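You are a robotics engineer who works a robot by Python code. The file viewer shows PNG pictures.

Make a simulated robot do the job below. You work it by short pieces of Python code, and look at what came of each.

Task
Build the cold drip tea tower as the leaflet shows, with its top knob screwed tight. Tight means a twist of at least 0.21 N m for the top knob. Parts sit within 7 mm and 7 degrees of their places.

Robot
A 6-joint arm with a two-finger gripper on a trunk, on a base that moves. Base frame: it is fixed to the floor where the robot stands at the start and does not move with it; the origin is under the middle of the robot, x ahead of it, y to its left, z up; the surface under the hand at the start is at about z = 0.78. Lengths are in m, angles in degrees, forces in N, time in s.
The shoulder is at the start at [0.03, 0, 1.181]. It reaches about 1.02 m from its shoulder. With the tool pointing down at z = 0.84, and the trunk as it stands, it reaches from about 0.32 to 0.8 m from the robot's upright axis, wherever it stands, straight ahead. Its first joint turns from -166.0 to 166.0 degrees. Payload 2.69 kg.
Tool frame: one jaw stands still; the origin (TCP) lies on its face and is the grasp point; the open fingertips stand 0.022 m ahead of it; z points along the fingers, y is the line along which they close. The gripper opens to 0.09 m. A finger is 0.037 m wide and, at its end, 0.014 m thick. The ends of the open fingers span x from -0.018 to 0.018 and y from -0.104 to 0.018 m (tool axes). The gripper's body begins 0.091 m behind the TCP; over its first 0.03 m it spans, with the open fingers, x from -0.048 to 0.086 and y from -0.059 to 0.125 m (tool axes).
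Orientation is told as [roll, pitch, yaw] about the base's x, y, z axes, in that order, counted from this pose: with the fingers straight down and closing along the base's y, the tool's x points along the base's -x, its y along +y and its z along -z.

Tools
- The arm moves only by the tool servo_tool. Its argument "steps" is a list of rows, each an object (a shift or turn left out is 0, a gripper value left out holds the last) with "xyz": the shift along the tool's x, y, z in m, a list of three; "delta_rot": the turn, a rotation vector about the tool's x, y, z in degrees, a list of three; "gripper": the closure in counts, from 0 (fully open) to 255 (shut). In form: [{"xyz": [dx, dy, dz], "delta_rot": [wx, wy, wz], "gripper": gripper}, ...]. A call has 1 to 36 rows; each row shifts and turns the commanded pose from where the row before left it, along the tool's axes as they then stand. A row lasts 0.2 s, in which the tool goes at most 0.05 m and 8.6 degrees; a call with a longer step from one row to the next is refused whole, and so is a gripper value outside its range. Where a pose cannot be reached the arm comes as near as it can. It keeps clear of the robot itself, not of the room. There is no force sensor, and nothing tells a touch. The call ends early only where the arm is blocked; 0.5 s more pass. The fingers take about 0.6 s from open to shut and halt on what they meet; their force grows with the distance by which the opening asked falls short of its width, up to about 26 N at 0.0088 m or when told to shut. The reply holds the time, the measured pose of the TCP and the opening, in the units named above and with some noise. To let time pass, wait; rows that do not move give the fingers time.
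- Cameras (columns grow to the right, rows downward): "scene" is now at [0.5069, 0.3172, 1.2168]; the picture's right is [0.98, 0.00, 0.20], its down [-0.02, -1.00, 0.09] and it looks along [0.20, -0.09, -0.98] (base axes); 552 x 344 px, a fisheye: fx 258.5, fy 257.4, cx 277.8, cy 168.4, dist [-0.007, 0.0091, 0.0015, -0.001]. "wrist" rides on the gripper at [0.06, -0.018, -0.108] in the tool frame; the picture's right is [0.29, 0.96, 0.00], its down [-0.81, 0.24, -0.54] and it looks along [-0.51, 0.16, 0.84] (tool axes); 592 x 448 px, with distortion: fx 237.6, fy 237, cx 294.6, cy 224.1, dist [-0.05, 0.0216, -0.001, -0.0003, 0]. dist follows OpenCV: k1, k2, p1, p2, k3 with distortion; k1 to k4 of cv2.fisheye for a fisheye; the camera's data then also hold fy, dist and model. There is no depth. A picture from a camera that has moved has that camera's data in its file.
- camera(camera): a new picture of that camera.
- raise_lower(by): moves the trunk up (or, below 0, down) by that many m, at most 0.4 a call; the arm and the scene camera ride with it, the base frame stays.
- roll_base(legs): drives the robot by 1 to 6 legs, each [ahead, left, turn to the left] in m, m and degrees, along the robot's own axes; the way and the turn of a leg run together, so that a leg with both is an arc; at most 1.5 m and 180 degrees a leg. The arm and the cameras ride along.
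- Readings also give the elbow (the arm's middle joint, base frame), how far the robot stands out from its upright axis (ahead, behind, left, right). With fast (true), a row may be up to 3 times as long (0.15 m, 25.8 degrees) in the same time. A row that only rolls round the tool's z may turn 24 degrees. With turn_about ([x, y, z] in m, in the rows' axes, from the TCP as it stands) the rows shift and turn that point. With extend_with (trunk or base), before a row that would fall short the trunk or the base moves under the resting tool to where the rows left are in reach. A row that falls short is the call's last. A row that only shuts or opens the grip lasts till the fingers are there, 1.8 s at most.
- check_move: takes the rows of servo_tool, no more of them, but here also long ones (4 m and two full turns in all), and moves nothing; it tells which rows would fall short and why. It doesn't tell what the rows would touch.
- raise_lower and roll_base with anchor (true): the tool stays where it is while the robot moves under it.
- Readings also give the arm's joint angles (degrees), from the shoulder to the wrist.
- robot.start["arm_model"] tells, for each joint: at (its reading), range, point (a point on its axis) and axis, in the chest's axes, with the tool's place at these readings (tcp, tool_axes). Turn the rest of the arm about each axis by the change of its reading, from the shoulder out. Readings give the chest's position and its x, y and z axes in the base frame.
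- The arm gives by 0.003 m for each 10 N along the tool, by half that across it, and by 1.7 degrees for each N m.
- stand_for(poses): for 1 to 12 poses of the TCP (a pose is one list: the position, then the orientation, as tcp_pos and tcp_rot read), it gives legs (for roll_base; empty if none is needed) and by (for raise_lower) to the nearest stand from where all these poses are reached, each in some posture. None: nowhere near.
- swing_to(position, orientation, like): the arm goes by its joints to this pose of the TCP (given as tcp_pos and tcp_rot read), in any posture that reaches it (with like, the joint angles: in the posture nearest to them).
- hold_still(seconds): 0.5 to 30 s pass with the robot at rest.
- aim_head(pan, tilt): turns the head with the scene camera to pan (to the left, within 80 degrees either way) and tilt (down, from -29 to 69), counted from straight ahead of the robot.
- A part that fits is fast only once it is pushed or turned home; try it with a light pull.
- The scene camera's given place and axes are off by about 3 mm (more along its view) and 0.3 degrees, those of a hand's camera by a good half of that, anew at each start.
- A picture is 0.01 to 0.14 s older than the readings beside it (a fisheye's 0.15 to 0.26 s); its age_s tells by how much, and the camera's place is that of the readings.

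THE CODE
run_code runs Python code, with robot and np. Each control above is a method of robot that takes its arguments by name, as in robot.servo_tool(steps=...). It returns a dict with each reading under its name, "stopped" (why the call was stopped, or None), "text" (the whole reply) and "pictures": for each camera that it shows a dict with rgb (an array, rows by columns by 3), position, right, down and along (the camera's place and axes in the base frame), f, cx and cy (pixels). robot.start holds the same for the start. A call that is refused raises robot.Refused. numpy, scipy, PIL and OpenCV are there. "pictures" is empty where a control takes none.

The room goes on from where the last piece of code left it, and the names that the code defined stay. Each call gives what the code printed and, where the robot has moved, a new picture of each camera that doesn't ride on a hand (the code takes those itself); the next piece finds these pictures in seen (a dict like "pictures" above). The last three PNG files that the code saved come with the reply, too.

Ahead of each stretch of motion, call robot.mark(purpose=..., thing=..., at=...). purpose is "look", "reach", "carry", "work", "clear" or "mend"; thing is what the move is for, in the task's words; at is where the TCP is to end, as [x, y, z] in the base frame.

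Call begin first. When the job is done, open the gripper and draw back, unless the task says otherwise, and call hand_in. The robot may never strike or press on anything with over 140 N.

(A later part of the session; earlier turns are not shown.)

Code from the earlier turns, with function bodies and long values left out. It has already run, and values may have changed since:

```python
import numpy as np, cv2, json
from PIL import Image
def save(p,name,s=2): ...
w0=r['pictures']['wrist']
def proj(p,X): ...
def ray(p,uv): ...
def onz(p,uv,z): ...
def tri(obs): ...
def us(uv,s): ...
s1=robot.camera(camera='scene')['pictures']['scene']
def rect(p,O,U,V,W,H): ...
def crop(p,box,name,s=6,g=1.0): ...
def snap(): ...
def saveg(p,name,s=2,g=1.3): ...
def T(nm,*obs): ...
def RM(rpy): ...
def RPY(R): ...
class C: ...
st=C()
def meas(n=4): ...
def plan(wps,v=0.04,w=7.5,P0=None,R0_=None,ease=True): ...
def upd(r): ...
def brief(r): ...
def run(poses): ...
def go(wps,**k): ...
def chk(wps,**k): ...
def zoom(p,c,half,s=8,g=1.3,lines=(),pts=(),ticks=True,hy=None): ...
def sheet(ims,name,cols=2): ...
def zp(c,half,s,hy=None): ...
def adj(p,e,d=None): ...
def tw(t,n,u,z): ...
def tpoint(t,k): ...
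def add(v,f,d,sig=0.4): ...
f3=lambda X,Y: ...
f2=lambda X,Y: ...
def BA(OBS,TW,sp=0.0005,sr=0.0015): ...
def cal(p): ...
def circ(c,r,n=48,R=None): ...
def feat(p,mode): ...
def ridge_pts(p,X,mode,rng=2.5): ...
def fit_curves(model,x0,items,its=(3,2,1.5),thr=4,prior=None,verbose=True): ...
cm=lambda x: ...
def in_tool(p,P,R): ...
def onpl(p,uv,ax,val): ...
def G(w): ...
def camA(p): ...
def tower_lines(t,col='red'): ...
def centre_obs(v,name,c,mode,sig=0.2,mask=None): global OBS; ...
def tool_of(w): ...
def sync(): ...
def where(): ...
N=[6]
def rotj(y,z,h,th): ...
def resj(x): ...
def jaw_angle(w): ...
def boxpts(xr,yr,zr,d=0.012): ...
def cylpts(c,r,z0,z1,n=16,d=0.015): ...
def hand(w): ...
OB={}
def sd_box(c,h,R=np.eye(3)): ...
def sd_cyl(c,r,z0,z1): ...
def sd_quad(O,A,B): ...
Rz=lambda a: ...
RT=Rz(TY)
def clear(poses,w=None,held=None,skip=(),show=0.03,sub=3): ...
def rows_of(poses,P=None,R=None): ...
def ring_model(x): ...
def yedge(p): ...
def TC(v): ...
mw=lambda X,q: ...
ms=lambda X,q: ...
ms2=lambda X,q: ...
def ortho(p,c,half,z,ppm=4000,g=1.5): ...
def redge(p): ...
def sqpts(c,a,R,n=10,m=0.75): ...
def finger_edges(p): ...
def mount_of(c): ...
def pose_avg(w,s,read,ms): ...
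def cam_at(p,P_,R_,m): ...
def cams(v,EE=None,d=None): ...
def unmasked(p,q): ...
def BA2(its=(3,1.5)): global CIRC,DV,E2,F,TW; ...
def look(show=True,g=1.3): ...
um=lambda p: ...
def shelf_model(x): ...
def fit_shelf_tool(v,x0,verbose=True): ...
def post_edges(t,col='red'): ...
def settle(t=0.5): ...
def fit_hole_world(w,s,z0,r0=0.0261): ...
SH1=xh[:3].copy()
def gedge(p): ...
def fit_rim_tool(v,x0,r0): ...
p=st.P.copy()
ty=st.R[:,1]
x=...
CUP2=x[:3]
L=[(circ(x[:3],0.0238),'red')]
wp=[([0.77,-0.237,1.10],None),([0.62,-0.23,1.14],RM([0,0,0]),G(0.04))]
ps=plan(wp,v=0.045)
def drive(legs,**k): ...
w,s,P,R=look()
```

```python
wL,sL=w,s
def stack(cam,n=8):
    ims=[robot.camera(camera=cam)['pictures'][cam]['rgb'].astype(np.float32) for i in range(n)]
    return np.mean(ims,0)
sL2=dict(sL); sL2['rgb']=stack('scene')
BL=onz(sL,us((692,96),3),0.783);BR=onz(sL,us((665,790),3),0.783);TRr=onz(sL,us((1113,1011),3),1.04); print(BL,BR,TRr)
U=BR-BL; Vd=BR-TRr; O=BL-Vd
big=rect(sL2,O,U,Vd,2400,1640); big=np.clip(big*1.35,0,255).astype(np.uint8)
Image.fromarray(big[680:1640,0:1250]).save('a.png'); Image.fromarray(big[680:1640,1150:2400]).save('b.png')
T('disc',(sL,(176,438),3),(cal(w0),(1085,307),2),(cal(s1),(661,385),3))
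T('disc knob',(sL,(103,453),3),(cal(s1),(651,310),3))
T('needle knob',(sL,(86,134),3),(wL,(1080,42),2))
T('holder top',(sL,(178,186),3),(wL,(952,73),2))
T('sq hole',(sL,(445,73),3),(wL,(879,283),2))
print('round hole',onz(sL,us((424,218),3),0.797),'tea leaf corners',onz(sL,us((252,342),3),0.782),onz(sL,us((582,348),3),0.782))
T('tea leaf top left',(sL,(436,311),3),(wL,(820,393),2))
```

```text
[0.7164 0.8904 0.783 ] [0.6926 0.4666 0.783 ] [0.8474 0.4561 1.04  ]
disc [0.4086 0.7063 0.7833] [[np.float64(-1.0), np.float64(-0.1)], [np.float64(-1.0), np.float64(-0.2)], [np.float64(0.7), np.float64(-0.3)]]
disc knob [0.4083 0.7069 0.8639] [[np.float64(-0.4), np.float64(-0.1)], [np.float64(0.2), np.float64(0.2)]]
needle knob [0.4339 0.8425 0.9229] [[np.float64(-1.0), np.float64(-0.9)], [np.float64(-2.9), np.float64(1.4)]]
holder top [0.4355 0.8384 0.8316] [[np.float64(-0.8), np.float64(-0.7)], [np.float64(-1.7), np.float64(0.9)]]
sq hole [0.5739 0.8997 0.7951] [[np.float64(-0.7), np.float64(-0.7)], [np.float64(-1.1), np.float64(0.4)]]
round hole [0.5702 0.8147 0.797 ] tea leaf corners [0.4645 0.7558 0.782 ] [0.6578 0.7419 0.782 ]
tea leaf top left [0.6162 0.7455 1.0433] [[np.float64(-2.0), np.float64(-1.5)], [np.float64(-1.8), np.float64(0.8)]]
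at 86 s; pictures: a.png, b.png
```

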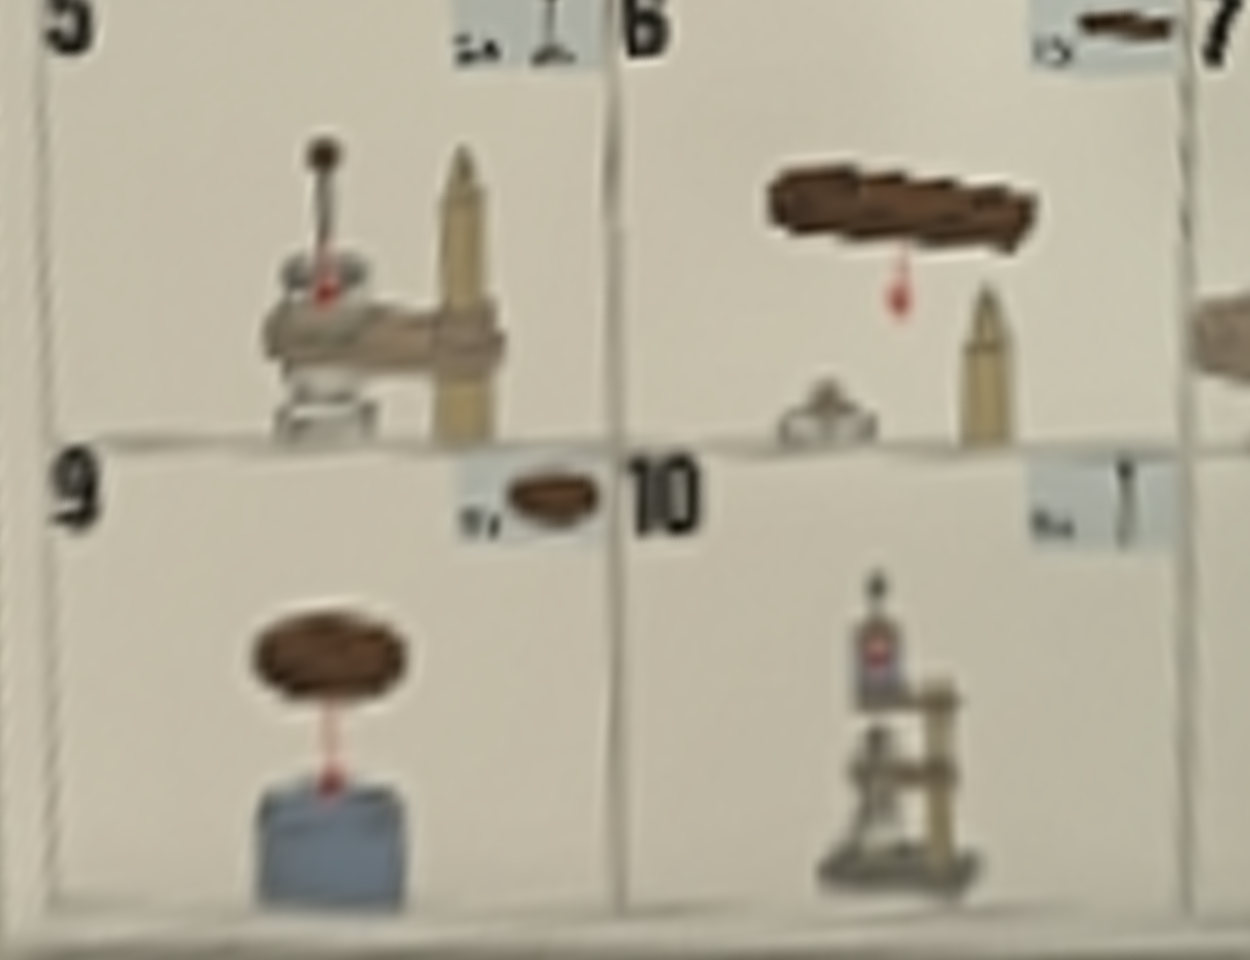

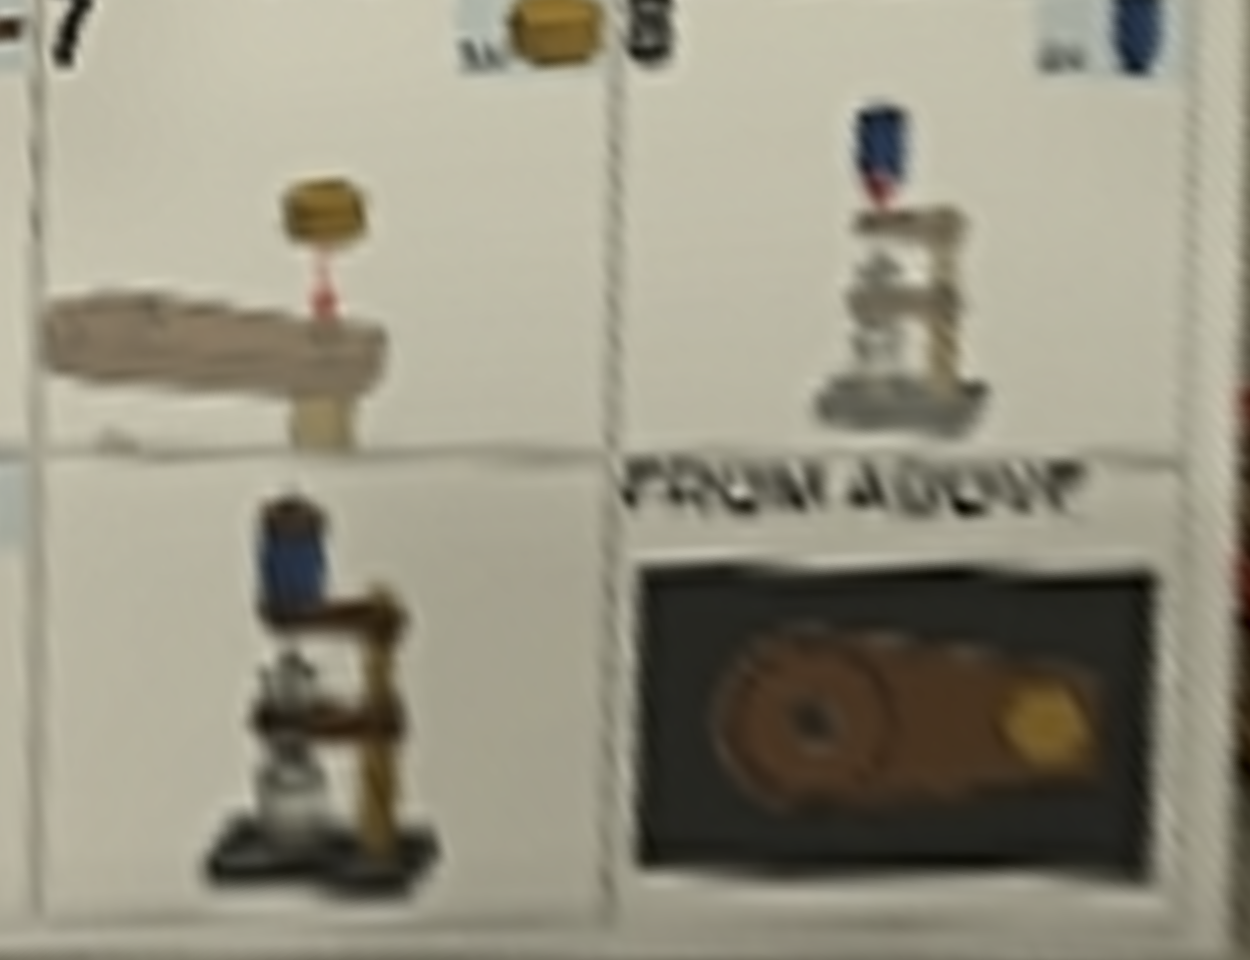

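```python
OB['leafTea']=sd_quad([0.5905,0.325,1.045],[0.617,0.747,1.045],[0.437,0.335,0.781])
OB['leafTeaBack']=sd_box([0.59,0.54,0.85],[0.05,0.15,0.07],RT)
OB['leafTower']=sd_quad([0.850,0.456,1.045],[0.874,0.885,1.045],[0.692,0.466,0.781])
OB['needle']=sd_cyl([0.4345,0.839],0.012,0.78,0.935); OB['holder']=sd_cyl([0.4355,0.838],0.036,0.78,0.795); OB['holder2']=sd_cyl([0.4355,0.838],0.015,0.78,0.835)
DK=np.array([0.4083,0.7067,0.868]); OB['disc']=sd_cyl(DK,0.009,0.78,0.873)
Rd=RM([0,0,60])
Pg=DK+Rd@[0,0.0095,0]+[0,0,0.01]
wp=[([0.52,0.675,1.125],RM([0,0,20])),([0.42,0.705,1.03],RM([0,0,52])),(Pg+Rd[:,1]*0.004+[0,0,0.032],Rd,None,0.035)]
ps=plan(wp); clear(ps); chk(wp)
robot.mark(purpose='reach',thing='perforated disc',at=[float(v) for v in Pg])
r=run(ps); settle()
w,s,P,R=look()
```

```text
12 rows; clear mm: [('fixed/disc', 16, 11), ('moving/disc', 25, 11)]
every row is in reach
t 89.1 tcp [0.3958, 0.7114, 0.9111] [-0.3, 0.0, 59.9] w 0.0392 J [-42.0, 32.2, 0.0, 133.6, -0.9, 14.1, -16.7] out [0.379, 0.27, 0.378, 0.27] stopped None
   meas-cmd mm [-0.8 -2.   1.1] deg [-0.15 -0.26 -0.1 ]
t 89.6 tcp [0.3955, 0.7114, 0.9106] [-0.3, 0.0, 59.9] w 0.0392 J [-42.0, 32.2, 0.0, 133.6, -0.8, 14.0, -16.8] out [0.378, 0.27, 0.378, 0.27] stopped None
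   meas-cmd mm [-1.1 -2.   0.6] deg [-0.15 -0.26 -0.1 ]
view 32 pose [0.3962 0.7119 0.9107] [-0.23  0.04 59.91] pose-cmd mm [-0.4 -1.5  0.7] deg [-0.14 -0.18 -0.09]
at 90 s; pictures: scene, a.png, b.png
```

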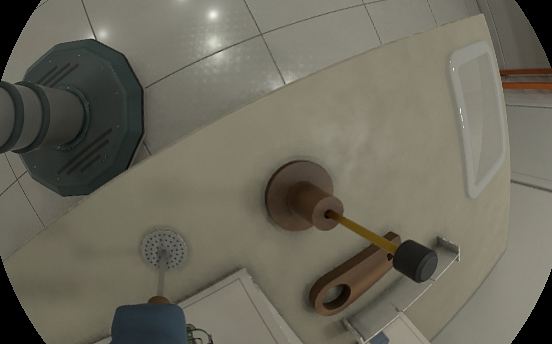

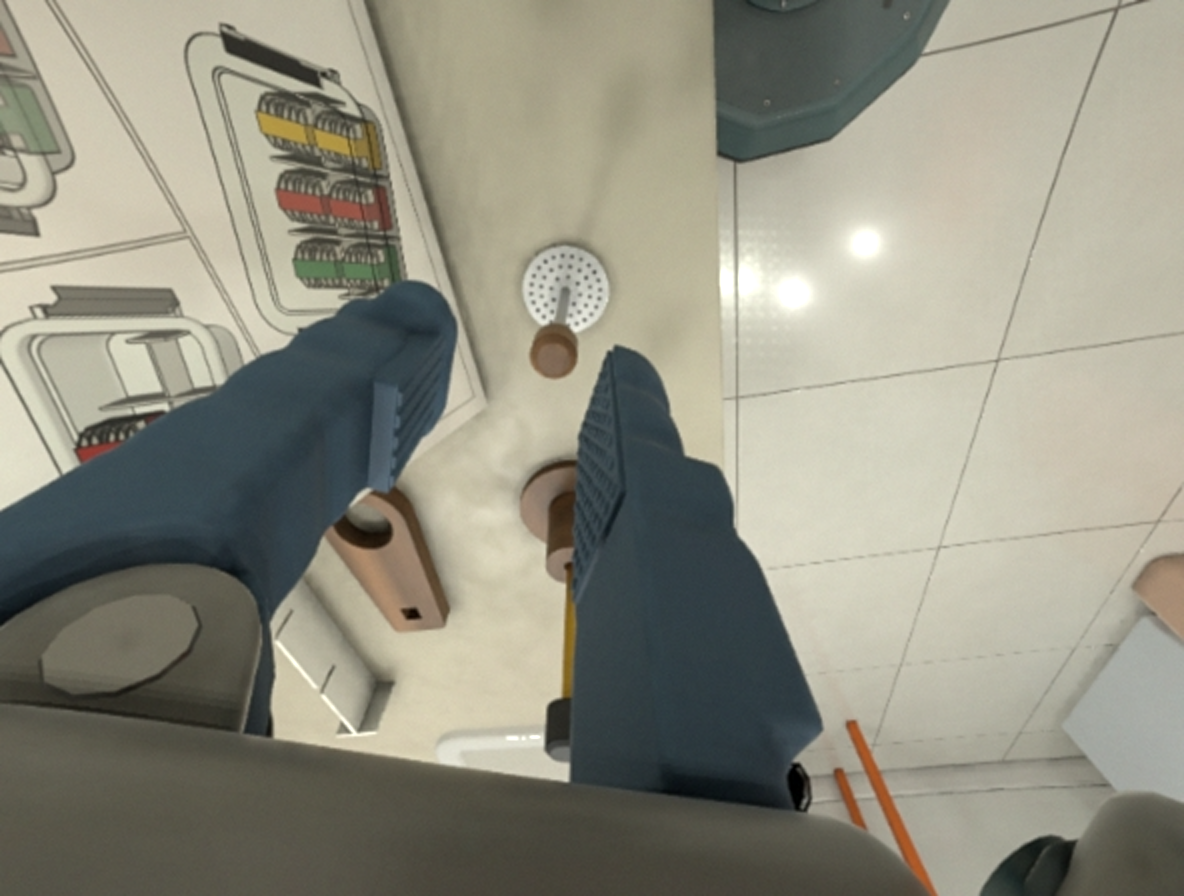

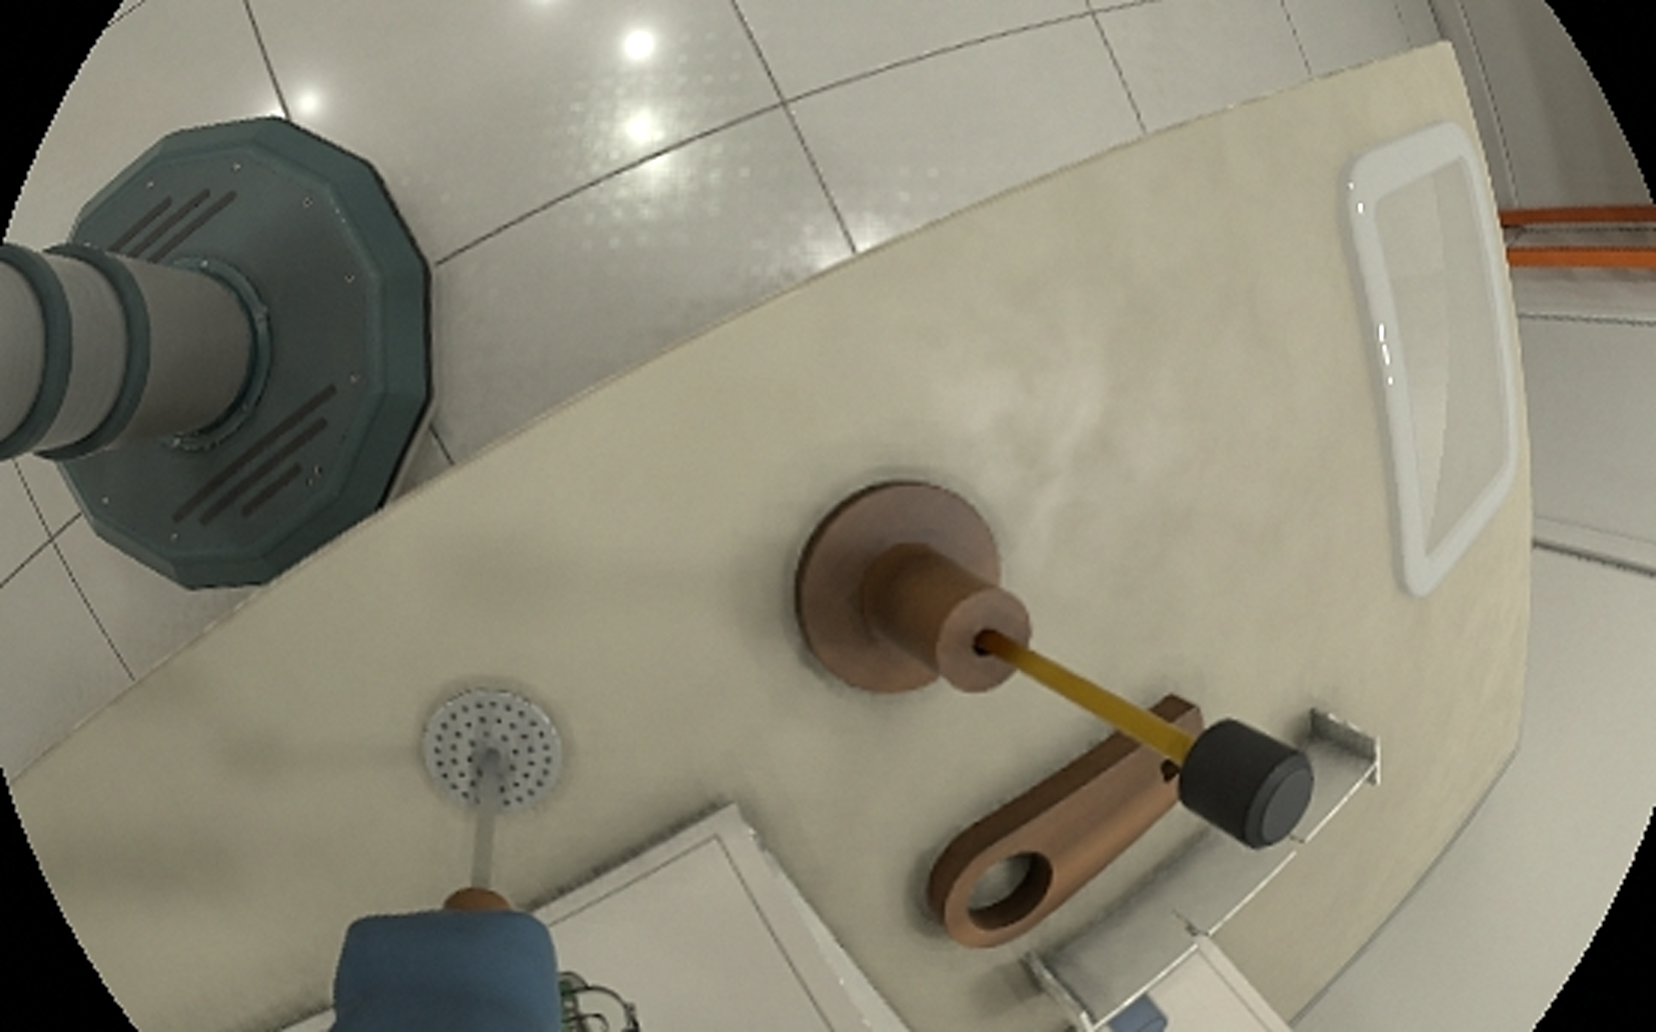

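```python
v32=N[0]; w32,s32=w,s
dc,d=fit_curves(cm,[0.4086,0.7065,0.785,0.0205],[(w,'c','cedge'),(s,'c','cedge')],its=(4,2.5,1.5))
L=[(circ(dc[:3],dc[3]),'red'),(circ([*dc[:2],0.872],0.0072),'cyan'),(circ([*dc[:2],0.859],0.0072),'yellow')]
sheet([zoom(w,(282,157),38,10,1.6,L),zoom(s,(162,268),42,9,1.6,L)],'a.png')
```

```text
fit [0.4071 0.7052 0.7813 0.021 ] med|r| 0.12 n [46, 42]
at 90 s; pictures: a.png
```

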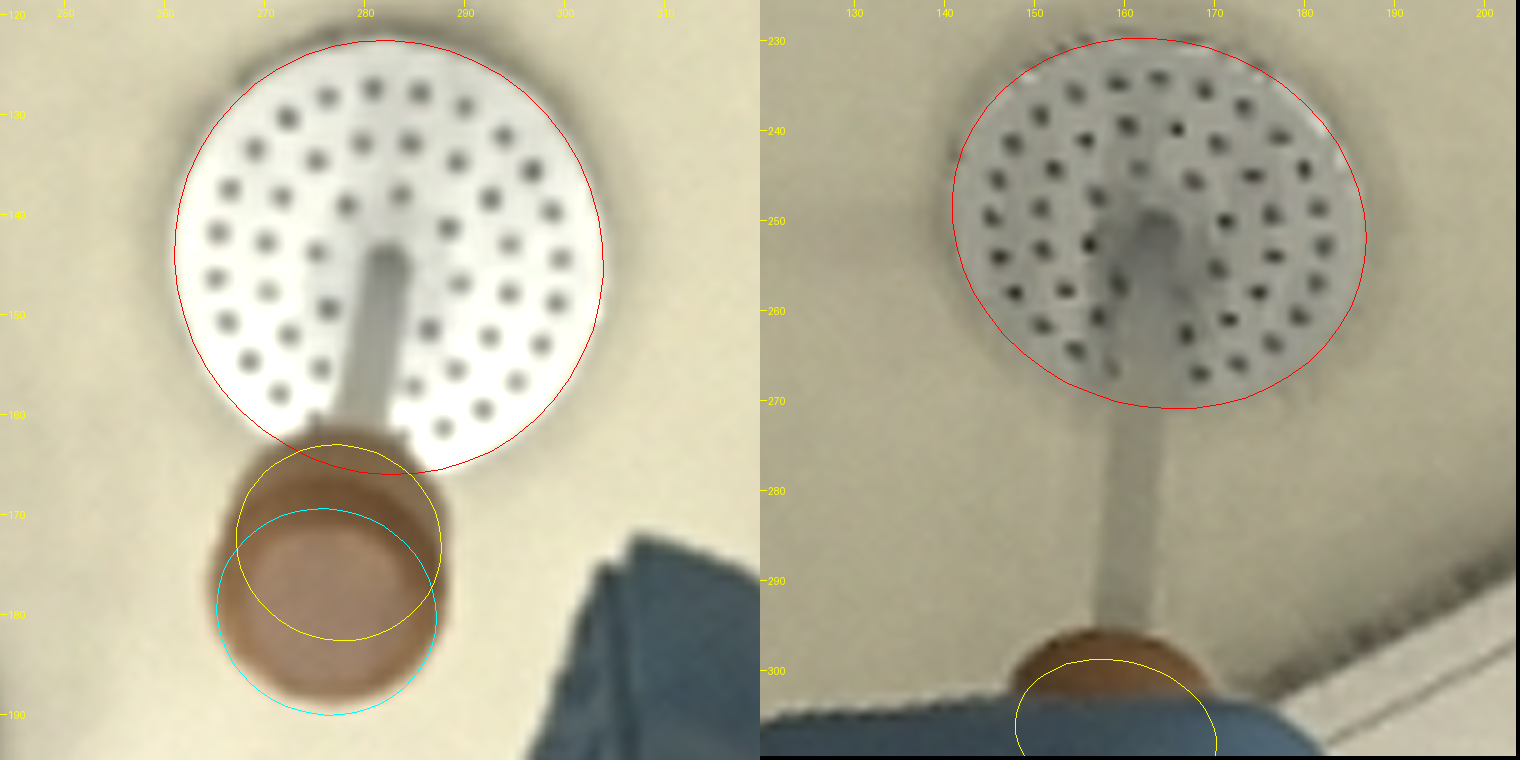

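```python
kt=onz(w,(276.2,178.9),0.871); print(kt, onz(w,(282.3,144.5),0.7845))
K=np.array([kt[0],kt[1],0.8622]); k=R.T@(K-P); print('knob in tool',k)
d=k-np.array([0,-0.0086,0.0175]); p=st.P.copy(); Rr=st.R.copy()
r=go([(p+Rr@[d[0],d[1]+0.003,d[2]-0.008],None,G(0.032),0.015),(p+Rr@d,None,None,0.006),(None,None,255),(None,None,255)])
w,s,P,R=look(False); zg=P[2]
robot.mark(purpose='carry',thing='perforated disc',at=[0.795,-0.263,1.01])
r=go([(st.P+[0,0,0.03],None,None,0.012)])
w2,s2_,P,R=look(False)
def fit_disc_tool(v,x0):
    w,s,P,R=cams(v); wt=in_tool(w,P,R); stl=in_tool(s,P,R)
    x,d=fit_curves(lambda x:{'c':circ(x[:3],0.0208)},x0,[(wt,'c','cedge',um(wt)),(stl,'c','cedge',um(stl))],its=(5,3,1.5)); return x,wt,stl
xd,wt,stl=fit_disc_tool(N[0],[0,-0.008,zg-0.784])
L=[(circ(xd,0.0208),'red')]
sheet([zoom(wt,(282,170),50,7,1.6,L),zoom(stl,(162,280),50,7,1.6,L)],'a.png')
```

```text
[0.4071 0.7048 0.871 ] [0.4067 0.7037 0.7845]
knob in tool [ 0.0007 -0.0127  0.0486]
t 91.5 tcp [0.3998, 0.7093, 0.88] [-0.1, 0.3, 59.9] w 0.0142 J [-41.4, 37.2, 0.0, 132.6, -1.0, 10.2, -17.1] out [0.382, 0.27, 0.376, 0.27] stopped None
   meas-cmd mm [-0.1 -1.5  1.1] deg [-0.31  0.06 -0.1 ]
view 33 pose [0.3993 0.7098 0.8795] [-0.1   0.27 59.86] pose-cmd mm [-0.5 -1.   0.5] deg [-0.29  0.05 -0.14]
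t 92.6 tcp [0.4, 0.7106, 0.9079] [-0.1, 0.3, 59.9] w 0.0142 J [-41.4, 32.7, 0.0, 133.1, -0.7, 14.3, -17.4] out [0.383, 0.27, 0.377, 0.27] stopped None
   meas-cmd mm [ 0.1 -0.2 -1. ] deg [-0.31  0.06 -0.1 ]
view 34 pose [0.3998 0.7109 0.9082] [-0.11  0.27 59.9 ] pose-cmd mm [-0.   0.1 -0.7] deg [-0.29  0.04 -0.1 ]
fit [ 0.0007 -0.0073  0.0983] med|r| 0.33 n [38, 39]
at 93 s; pictures: scene, a.png
```

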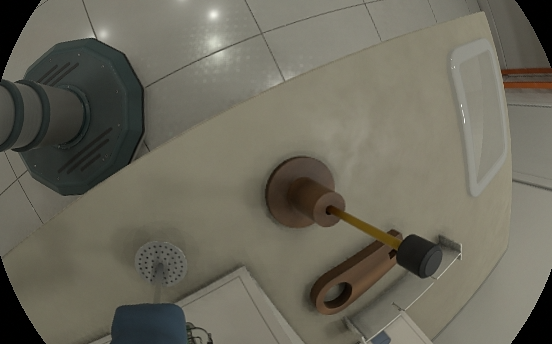

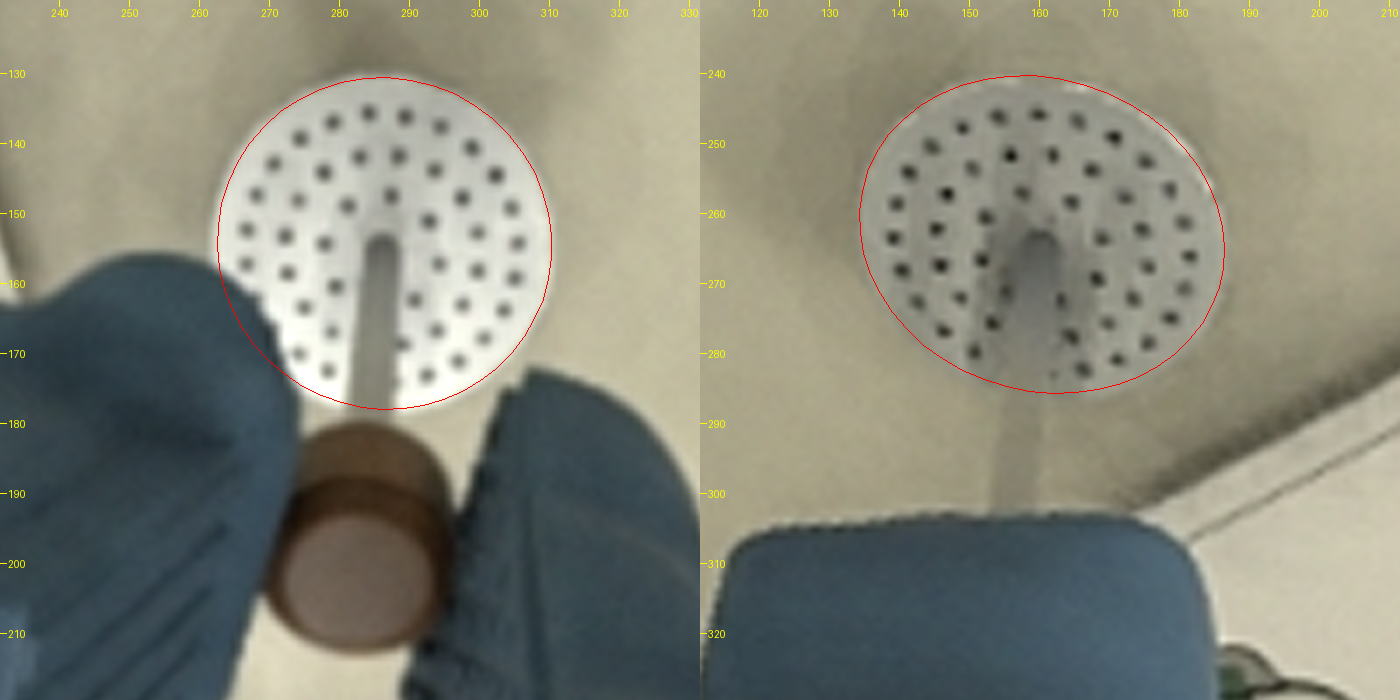

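```python
del OB['disc']
held=np.r_[cylpts((0.0007,-0.0073),0.021,0.094,0.0975),cylpts((0,-0.0075),0.003,0.02,0.094)]
wp=[(st.P+[0.0,0,0.05],None),([0.46,0.66,1.13],RM([0,0,50]))]
ps=plan(wp,v=0.045); clear(ps,0.016,held); r=run(ps)
r=drive([[0,-0.50,0]])
Rq=RM([0,0,30]); DB=np.array([0.0007,-0.0073,0.0975])
Pa=np.r_[CUP2[:2],0.9803+0.016]-Rq@DB
wp=[([0.70,-0.17,1.14],Rq),(Pa+[-0.01,0.008,0.02],Rq),(Pa,Rq,None,0.012)]
ps=plan(wp,v=0.045); clear(ps,0.016,held); chk(wp)
```

```text
7 rows; clear mm: []
t 94.7 tcp [0.4605, 0.6592, 1.1303] [0.0, 0.3, 50.1] w 0.0142 J [-30.2, 7.1, 0.0, 122.7, -0.2, 50.3, -19.4] out [0.442, 0.27, 0.335, 0.27] stopped None
   meas-cmd mm [ 0.5 -0.8  0.3] deg [-0.23  0.19  0.1 ]
[0.0833, -0.0424, 0.2] None
t 97.7 tcp [0.4639, 0.1606, 1.1295] [-0.1, -0.1, 49.7] w 0.0142 J [-30.1, 6.9, 0.0, 122.9, -0.1, 50.0, -19.6] out [0.441, 0.27, 0.335, 0.27] stopped None
   meas-cmd mm [0. 0. 0.] deg [0. 0. 0.]
15 rows; clear mm: [('held/cup', 15, 14), ('body/wall', 20, 14)]
every row is in reach
at 98 s; pictures: scene
```

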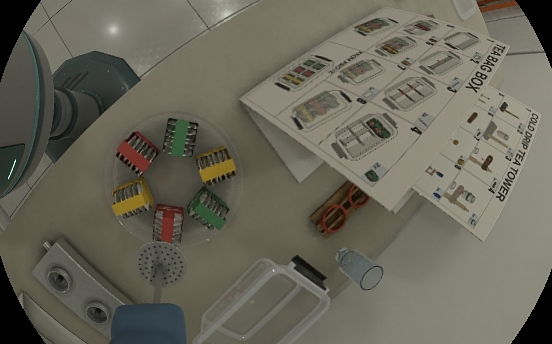

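```python
Rq=RM([0,0,12]); Pa=np.r_[CUP2[:2],0.9803+0.016]-Rq@DB
wp=[([0.70,-0.17,1.14],RM([0,0,20])),(Pa+[-0.012,0.01,0.022],Rq),(Pa,Rq,None,0.012)]
ps=plan(wp,v=0.045); clear(ps,0.016,held); r=run(ps); settle()
w,s,P,R=look(False)
xd,wt,stl=fit_disc_tool(N[0],xd)
h0=R.T@(CUP2-P)
xc,d=fit_curves(lambda x:{'c':circ(x[:3],0.0238)},h0,[(wt,'c','dark',um(wt)),(stl,'c','dark',um(stl))],its=(5,3,1.5)); print('model',h0)
L=[(circ(xd,0.0208),'red'),(circ(xc,0.0238),'cyan')]
sheet([zoom(wt,(282,160),50,8,1.6,L),zoom(stl,(162,265),50,8,1.6,L)],'a.png')
```

```text
16 rows; clear mm: [('held/cup', 15, 15), ('body/wall', 29, 15)]
t 102.1 tcp [0.8019, -0.2635, 1.0956] [-0.1, 0.0, 12.1] w 0.0142 J [17.6, 52.3, 0.0, 53.1, -0.1, 74.2, -29.8] out [0.771, 0.27, 0.27, 0.282] stopped None
   meas-cmd mm [ 0.3 -3.4  1.8] deg [-0.1  -0.02  0.1 ]
t 102.6 tcp [0.802, -0.2636, 1.0957] [-0.1, -0.1, 12.1] w 0.0142 J [17.6, 52.3, 0.0, 53.1, -0.1, 74.3, -29.8] out [0.771, 0.27, 0.27, 0.282] stopped None
   meas-cmd mm [ 0.4 -3.5  1.9] deg [-0.08 -0.12  0.1 ]
view 35 pose [ 0.8022 -0.262   1.0953] [-0.1  -0.09 12.07] pose-cmd mm [ 0.6 -1.8  1.5] deg [-0.08 -0.11  0.07]
fit [ 0.0006 -0.008   0.0975] med|r| 0.39 n [31, 48]
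fit [ 0.001  -0.0052  0.1154] med|r| 0.18 n [33, 36]
model [ 0.0011 -0.0052  0.115 ]
at 103 s; pictures: scene, a.png
```

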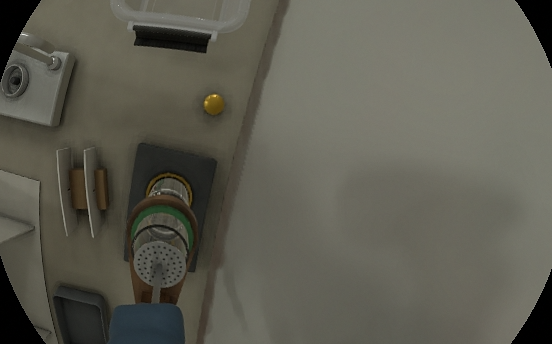

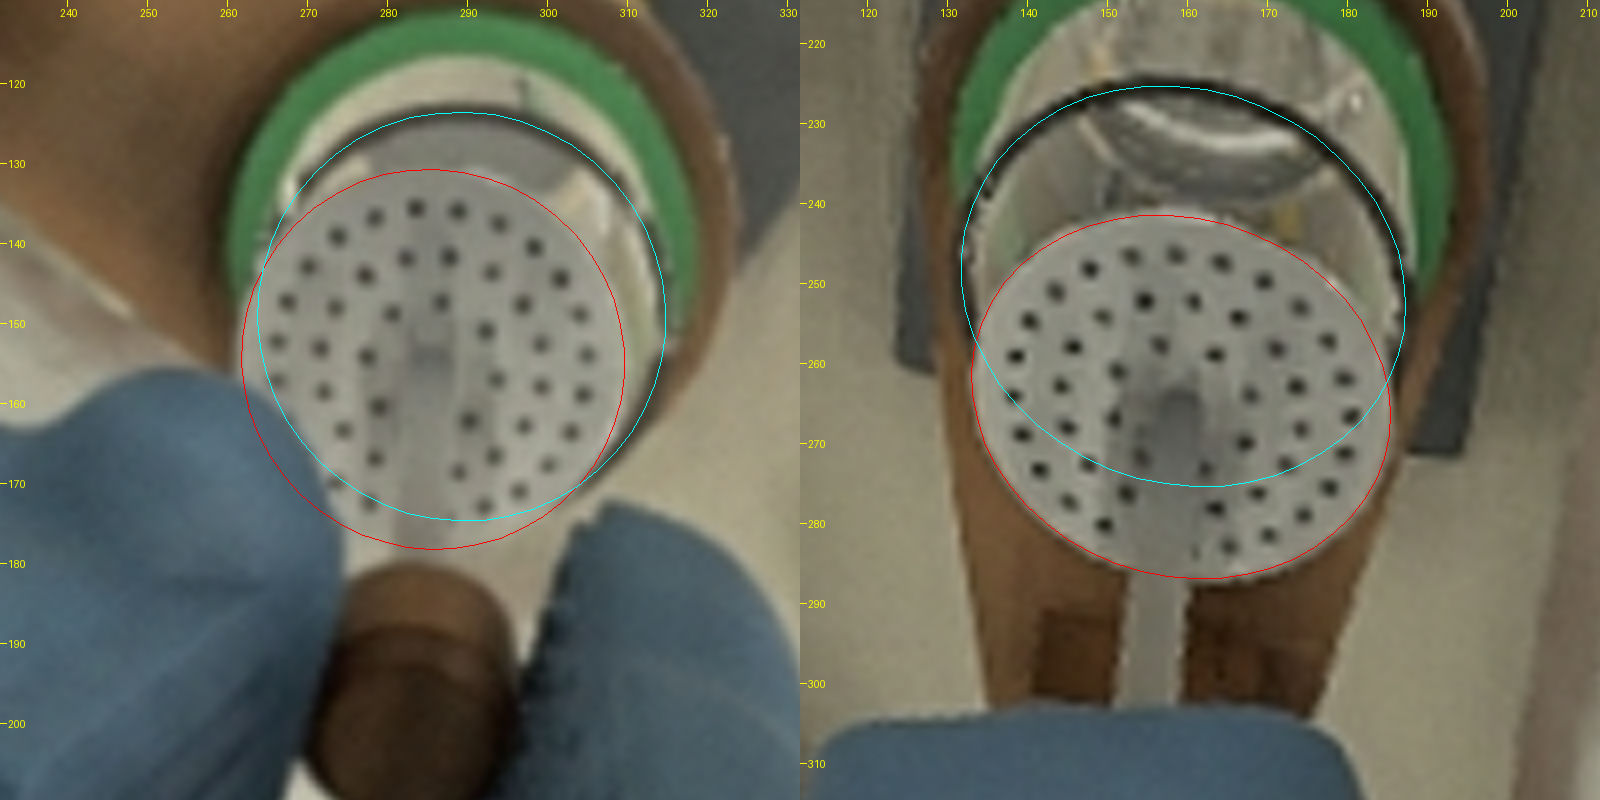

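```python
off=P-st.P
p=st.P+st.R@[0.0004,0.0028,0]
r=go([(p+[0,0,-0.008],None,None,0.008),(p+[0,0,-0.026],None,None,0.006)])
print('lag',(st.mP-st.P-off)*1000)
if (st.mP-st.P-off)[2]<0.0025:
    r=go([(p+[0,0,-0.076],None,None,0.013),(p+[0,0,-0.087],None,None,0.004)])
w,s,P,R=look(False); print('lag',(P-st.P-off)*1000)
sheet([zoom(w,(282,180),66,6,1.6),zoom(s,(162,275),66,6,1.6)],'b.png')
```

```text
t 103.9 tcp [0.8014, -0.2567, 1.068] [-0.1, -0.1, 12.1] w 0.0142 J [17.3, 53.0, 0.0, 56.0, -0.1, 70.7, -29.5] out [0.77, 0.27, 0.27, 0.278] stopped None
   meas-cmd mm [0.7 0.8 0.2] deg [-0.08 -0.12  0.1 ]
lag [ 0.1309  2.598  -1.3029]
t 105.4 tcp [0.8007, -0.2587, 1.01] [-0.2, -0.1, 12.1] w 0.0142 J [17.3, 56.2, 0.0, 59.0, -0.1, 64.4, -29.4] out [0.771, 0.27, 0.27, 0.278] stopped None
   meas-cmd mm [ 0.  -1.2  3.2] deg [-0.17 -0.14  0.1 ]
view 36 pose [ 0.801  -0.2579  1.0096] [-0.19 -0.09 12.07] pose-cmd mm [ 0.3 -0.4  2.8] deg [-0.17 -0.13  0.07]
lag [-0.2681  1.4128  1.312 ]
at 105 s; pictures: scene, b.png
```

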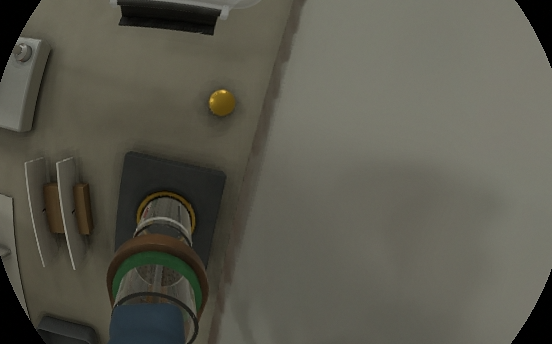

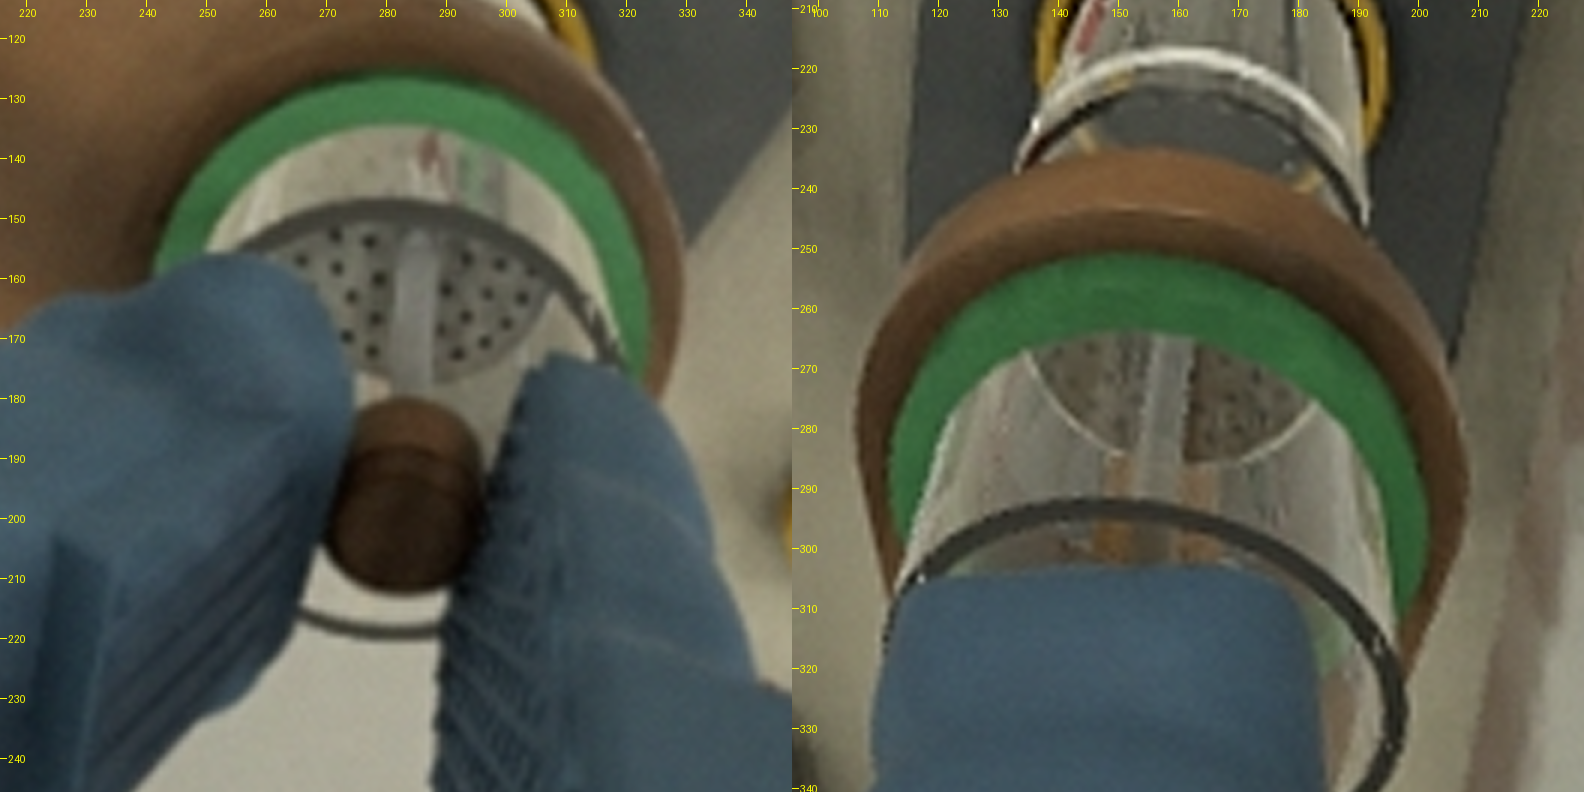

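```python
robot.mark(purpose='clear',thing='perforated disc',at=[0.75,-0.23,1.135])
p=st.P.copy(); ty=st.R[:,1]
r=go([(p+[0,0,0.002],None,None),(None,None,G(0.03)),(p+ty*0.003+[0,0,0.008],None,None),(p+ty*0.004+[0,0,0.045],None,None,0.025),([0.75,-0.23,1.135],RM([0,0,0]),G(0.062),0.04)])
w,s,P,R=look(False)
OB['disc']=sd_cyl(CUP2,0.009,0.91,1.001)
def shelf2_model(x):
    R_=Rz(np.degrees(x[3])); M={'h'+k:v for k,v in sqpts(x[:3],x[4],R_).items()}
    c=np.array(x[:3])+R_@[x[5],0,0]; M['c']=circ(c,x[6])
    u=np.linspace(-0.01,0.075,16)
    for sg in(1,-1): M['s%+d'%sg]=np.stack([u,sg*(x[7]+x[8]*u),0*u],1)@R_.T+x[:3]
    a=np.linspace(-1.5,1.5,24); M['o']=np.stack([x[9]*np.cos(a),x[9]*np.sin(a),0*a],1)@R_.T+c
    M['e']=np.stack([-x[10]+0*a,a*0.01,0*a],1)@R_.T+x[:3]
    return M
x2=np.array([0.574,0.8997,0.797,np.radians(-92.7),0.0063,0.085,0.0195,0.021,0.09,0.029,0.018])
s34=cams(34)[1]
sh2,d=fit_curves(shelf2_model,x2,[(w32,k,'cedge',um(w32)) for k in('c','h+x','h-x','h+y','h-y','e','s+1')]+[(s32,k,'cedge') for k in('c','s+1')]+[(sL,k,'cedge') for k in('c','o','s+1','s-1','e')],its=(3,2,1.5))
print(np.degrees(sh2[3])); L=[(v,'cyan') for v in shelf2_model(sh2).values()]
sheet([zoom(w32,(195,280),42,9,1.5,L),zoom(s32,(355,275),52,7,1.5,L),zoom(sL,(145,52),45,8,1.5,L),zoom(s,(190,240),60,6,1.6)],'a.png')
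T('long divider end',(sL,(533,222),3),(s32,(1088,1020),3)) if False else None
T('divider far top',(s32,(1378,770),3),(w32,(353,730),2)); print('divider foot',onz(s32,us((1312,712),3),0.782),onz(s32,us((1022,958),3),0.782),onz(sL,us((533,228),3),0.83))
```

```text
t 107.7 tcp [0.7485, -0.2322, 1.1343] [-0.1, -0.1, 0.0] w 0.0617 J [16.6, 40.3, 0.0, 69.5, 0.0, 69.9, -16.8] out [0.736, 0.27, 0.27, 0.27] stopped None
   meas-cmd mm [-1.5 -2.2 -0.7] deg [-0.1 -0.1 -0. ]
view 37 pose [ 0.7489 -0.2322  1.1346] [-0.01 -0.1   0.08] pose-cmd mm [-1.1 -2.2 -0.4] deg [-0.01 -0.1   0.08]
fit [ 0.575   0.8993  0.7937 -1.6418  0.0062  0.0857  0.0191  0.0217  0.0885
  0.0283  0.0196] med|r| 0.12 n [34, 10, 10, 10, 10, 24, 16, 49, 13, 49, 19, 16, 16, 24]
-94.07082690861226
divider far top [0.661  0.9936 0.8252] [[np.float64(-1.3), np.float64(-0.4)], [np.float64(-0.6), np.float64(1.5)]]
divider foot [0.643  0.9967 0.782 ] [0.6283 0.8029 0.782 ] [0.6313 0.801  0.83  ]
at 108 s; pictures: scene, a.png
```

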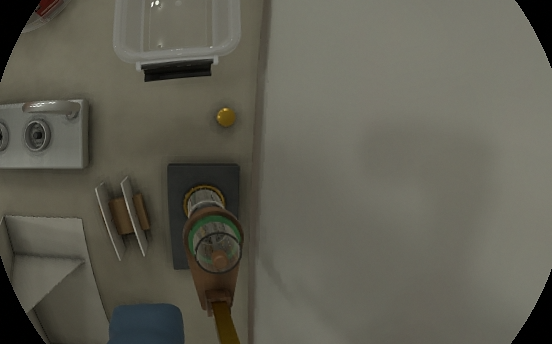

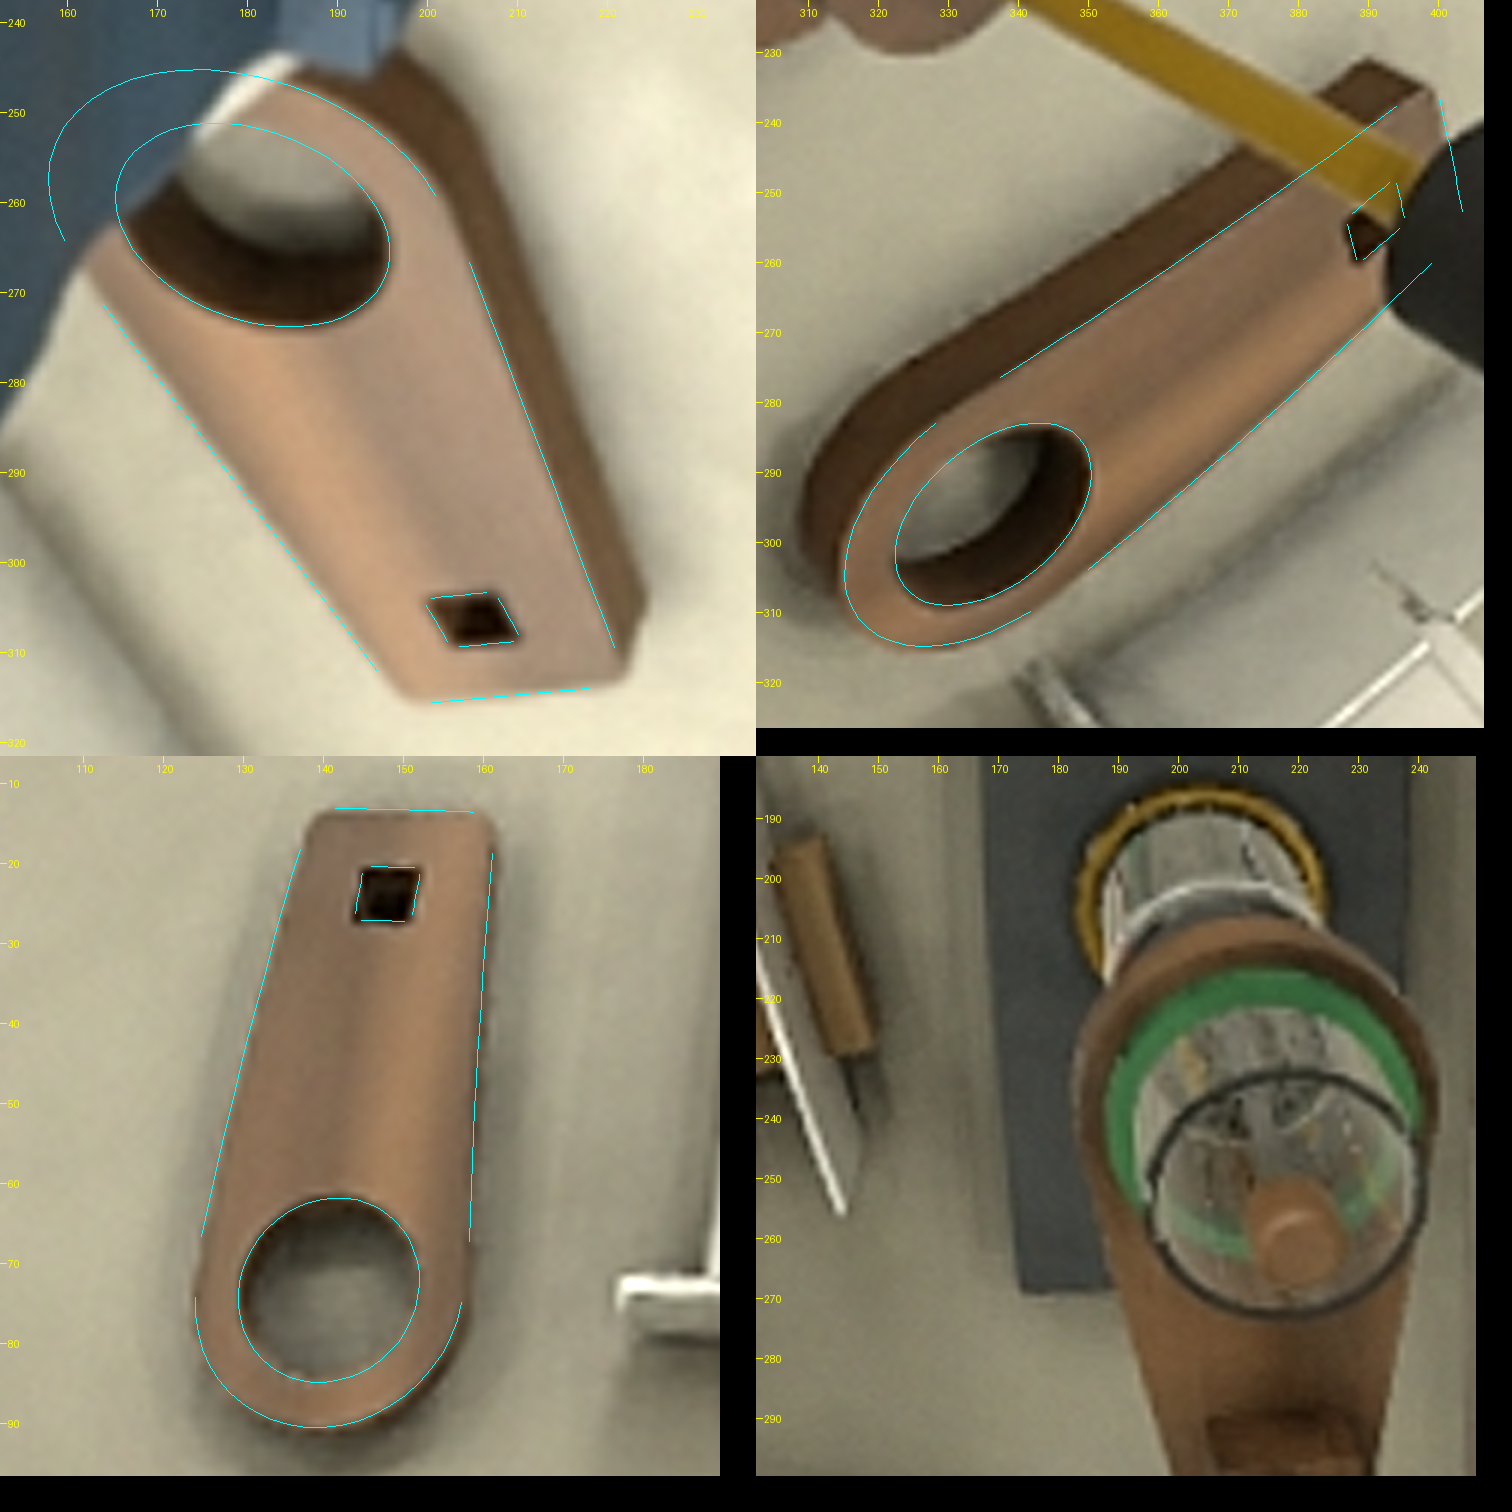

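```python
OB['longdiv']=sd_box([0.651,0.899,0.804],[0.004,0.1,0.025],Rz(-4.4)); OB['longdivEnd']=sd_box([0.648,0.802,0.806],[0.022,0.005,0.026],Rz(-4.4))
OB['tank']=sd_cyl([0.842,0.298],0.028,0.78,0.89)
e2=np.array([np.cos(sh2[3]),np.sin(sh2[3]),0]); n2=np.array([-e2[1],e2[0],0])
yaw2=np.degrees(sh2[3])+np.degrees(np.arctan(sh2[8])); R2=RM([0,0,yaw2]); print(yaw2)
Pg=np.r_[sh2[:2],0]+e2*0.027+n2*(sh2[7]+sh2[8]*0.027+0.0005); Pg[2]=0.8065
robot.mark(purpose='reach',thing='upper shelf',at=[float(v) for v in Pg])
r=drive([[0,0.44,0]])
wp=[([0.66,0.55,1.135],RM([0,0,-42])),([0.605,0.83,1.115],RM([0,0,-82])),(Pg+[0,0.005,0.19],R2),(Pg+R2[:,1]*0.004+[0,0,0.038],R2,None,0.04)]
ps=plan(wp,v=0.047); clear(ps); clear([(Pg,R2,G(0.062))],sub=1); chk(wp)
```

```text
-89.01574151876468
[0.0856, 0.3962, -0.2] None
t 110.4 tcp [0.7494, 0.2039, 1.1343] [0.0, 0.1, 0.1] w 0.0617 J [16.6, 40.4, 0.0, 69.4, 0.0, 70.1, -16.9] out [0.736, 0.27, 0.27, 0.271] stopped None
   meas-cmd mm [0. 0. 0.] deg [0. 0. 0.]
22 rows; clear mm: [('fixed/longdiv', 23, 21)]
1 rows; clear mm: [('fixed/table', 3, 0), ('moving/table', 5, 0), ('fixed/longdiv', 13, 0), ('head/leafTower', 27, 0)]
every row is in reach
at 110 s; pictures: scene
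```

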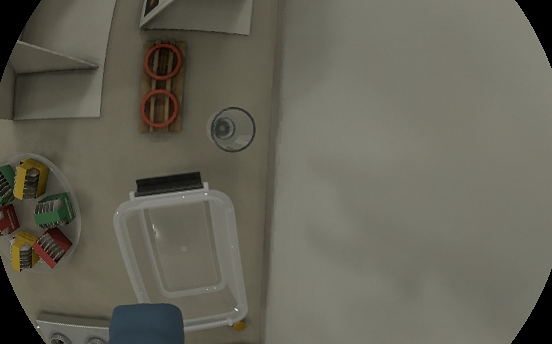

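```python
w,s,P,R=look(False); vT=N[0]
zoom(s,(232,129),36,9,1.7).save('c.png')
r=run(ps); settle()
w,s,P,R=look(True)
```

```text
view 38 pose [0.7502 0.204  1.134 ] [0.04 0.07 0.11] pose-cmd mm [ 0.8  0.1 -0.3] deg [ 0.04 -0.03  0.01]
t 116.1 tcp [0.6041, 0.8721, 0.8455] [0.1, -0.1, -88.9] w 0.0617 J [-44.5, 64.4, 0.0, 70.1, -0.2, 45.3, 133.4] out [0.639, 0.27, 0.564, 0.27] stopped None
   meas-cmd mm [2.4 1.4 1. ] deg [-0.1  -0.1   0.12]
t 116.6 tcp [0.6041, 0.8721, 0.8454] [0.1, -0.1, -89.0] w 0.0617 J [-44.5, 64.4, 0.0, 70.1, -0.2, 45.3, 133.4] out [0.639, 0.27, 0.564, 0.27] stopped None
   meas-cmd mm [2.4 1.4 0.9] deg [-0.1  -0.1   0.02]
view 39 pose [0.6042 0.8722 0.8448] [  0.09  -0.09 -88.98] pose-cmd mm [2.5 1.4 0.3] deg [-0.09 -0.09  0.04]
at 117 s; pictures: scene, c.png, a.png, b.png
```

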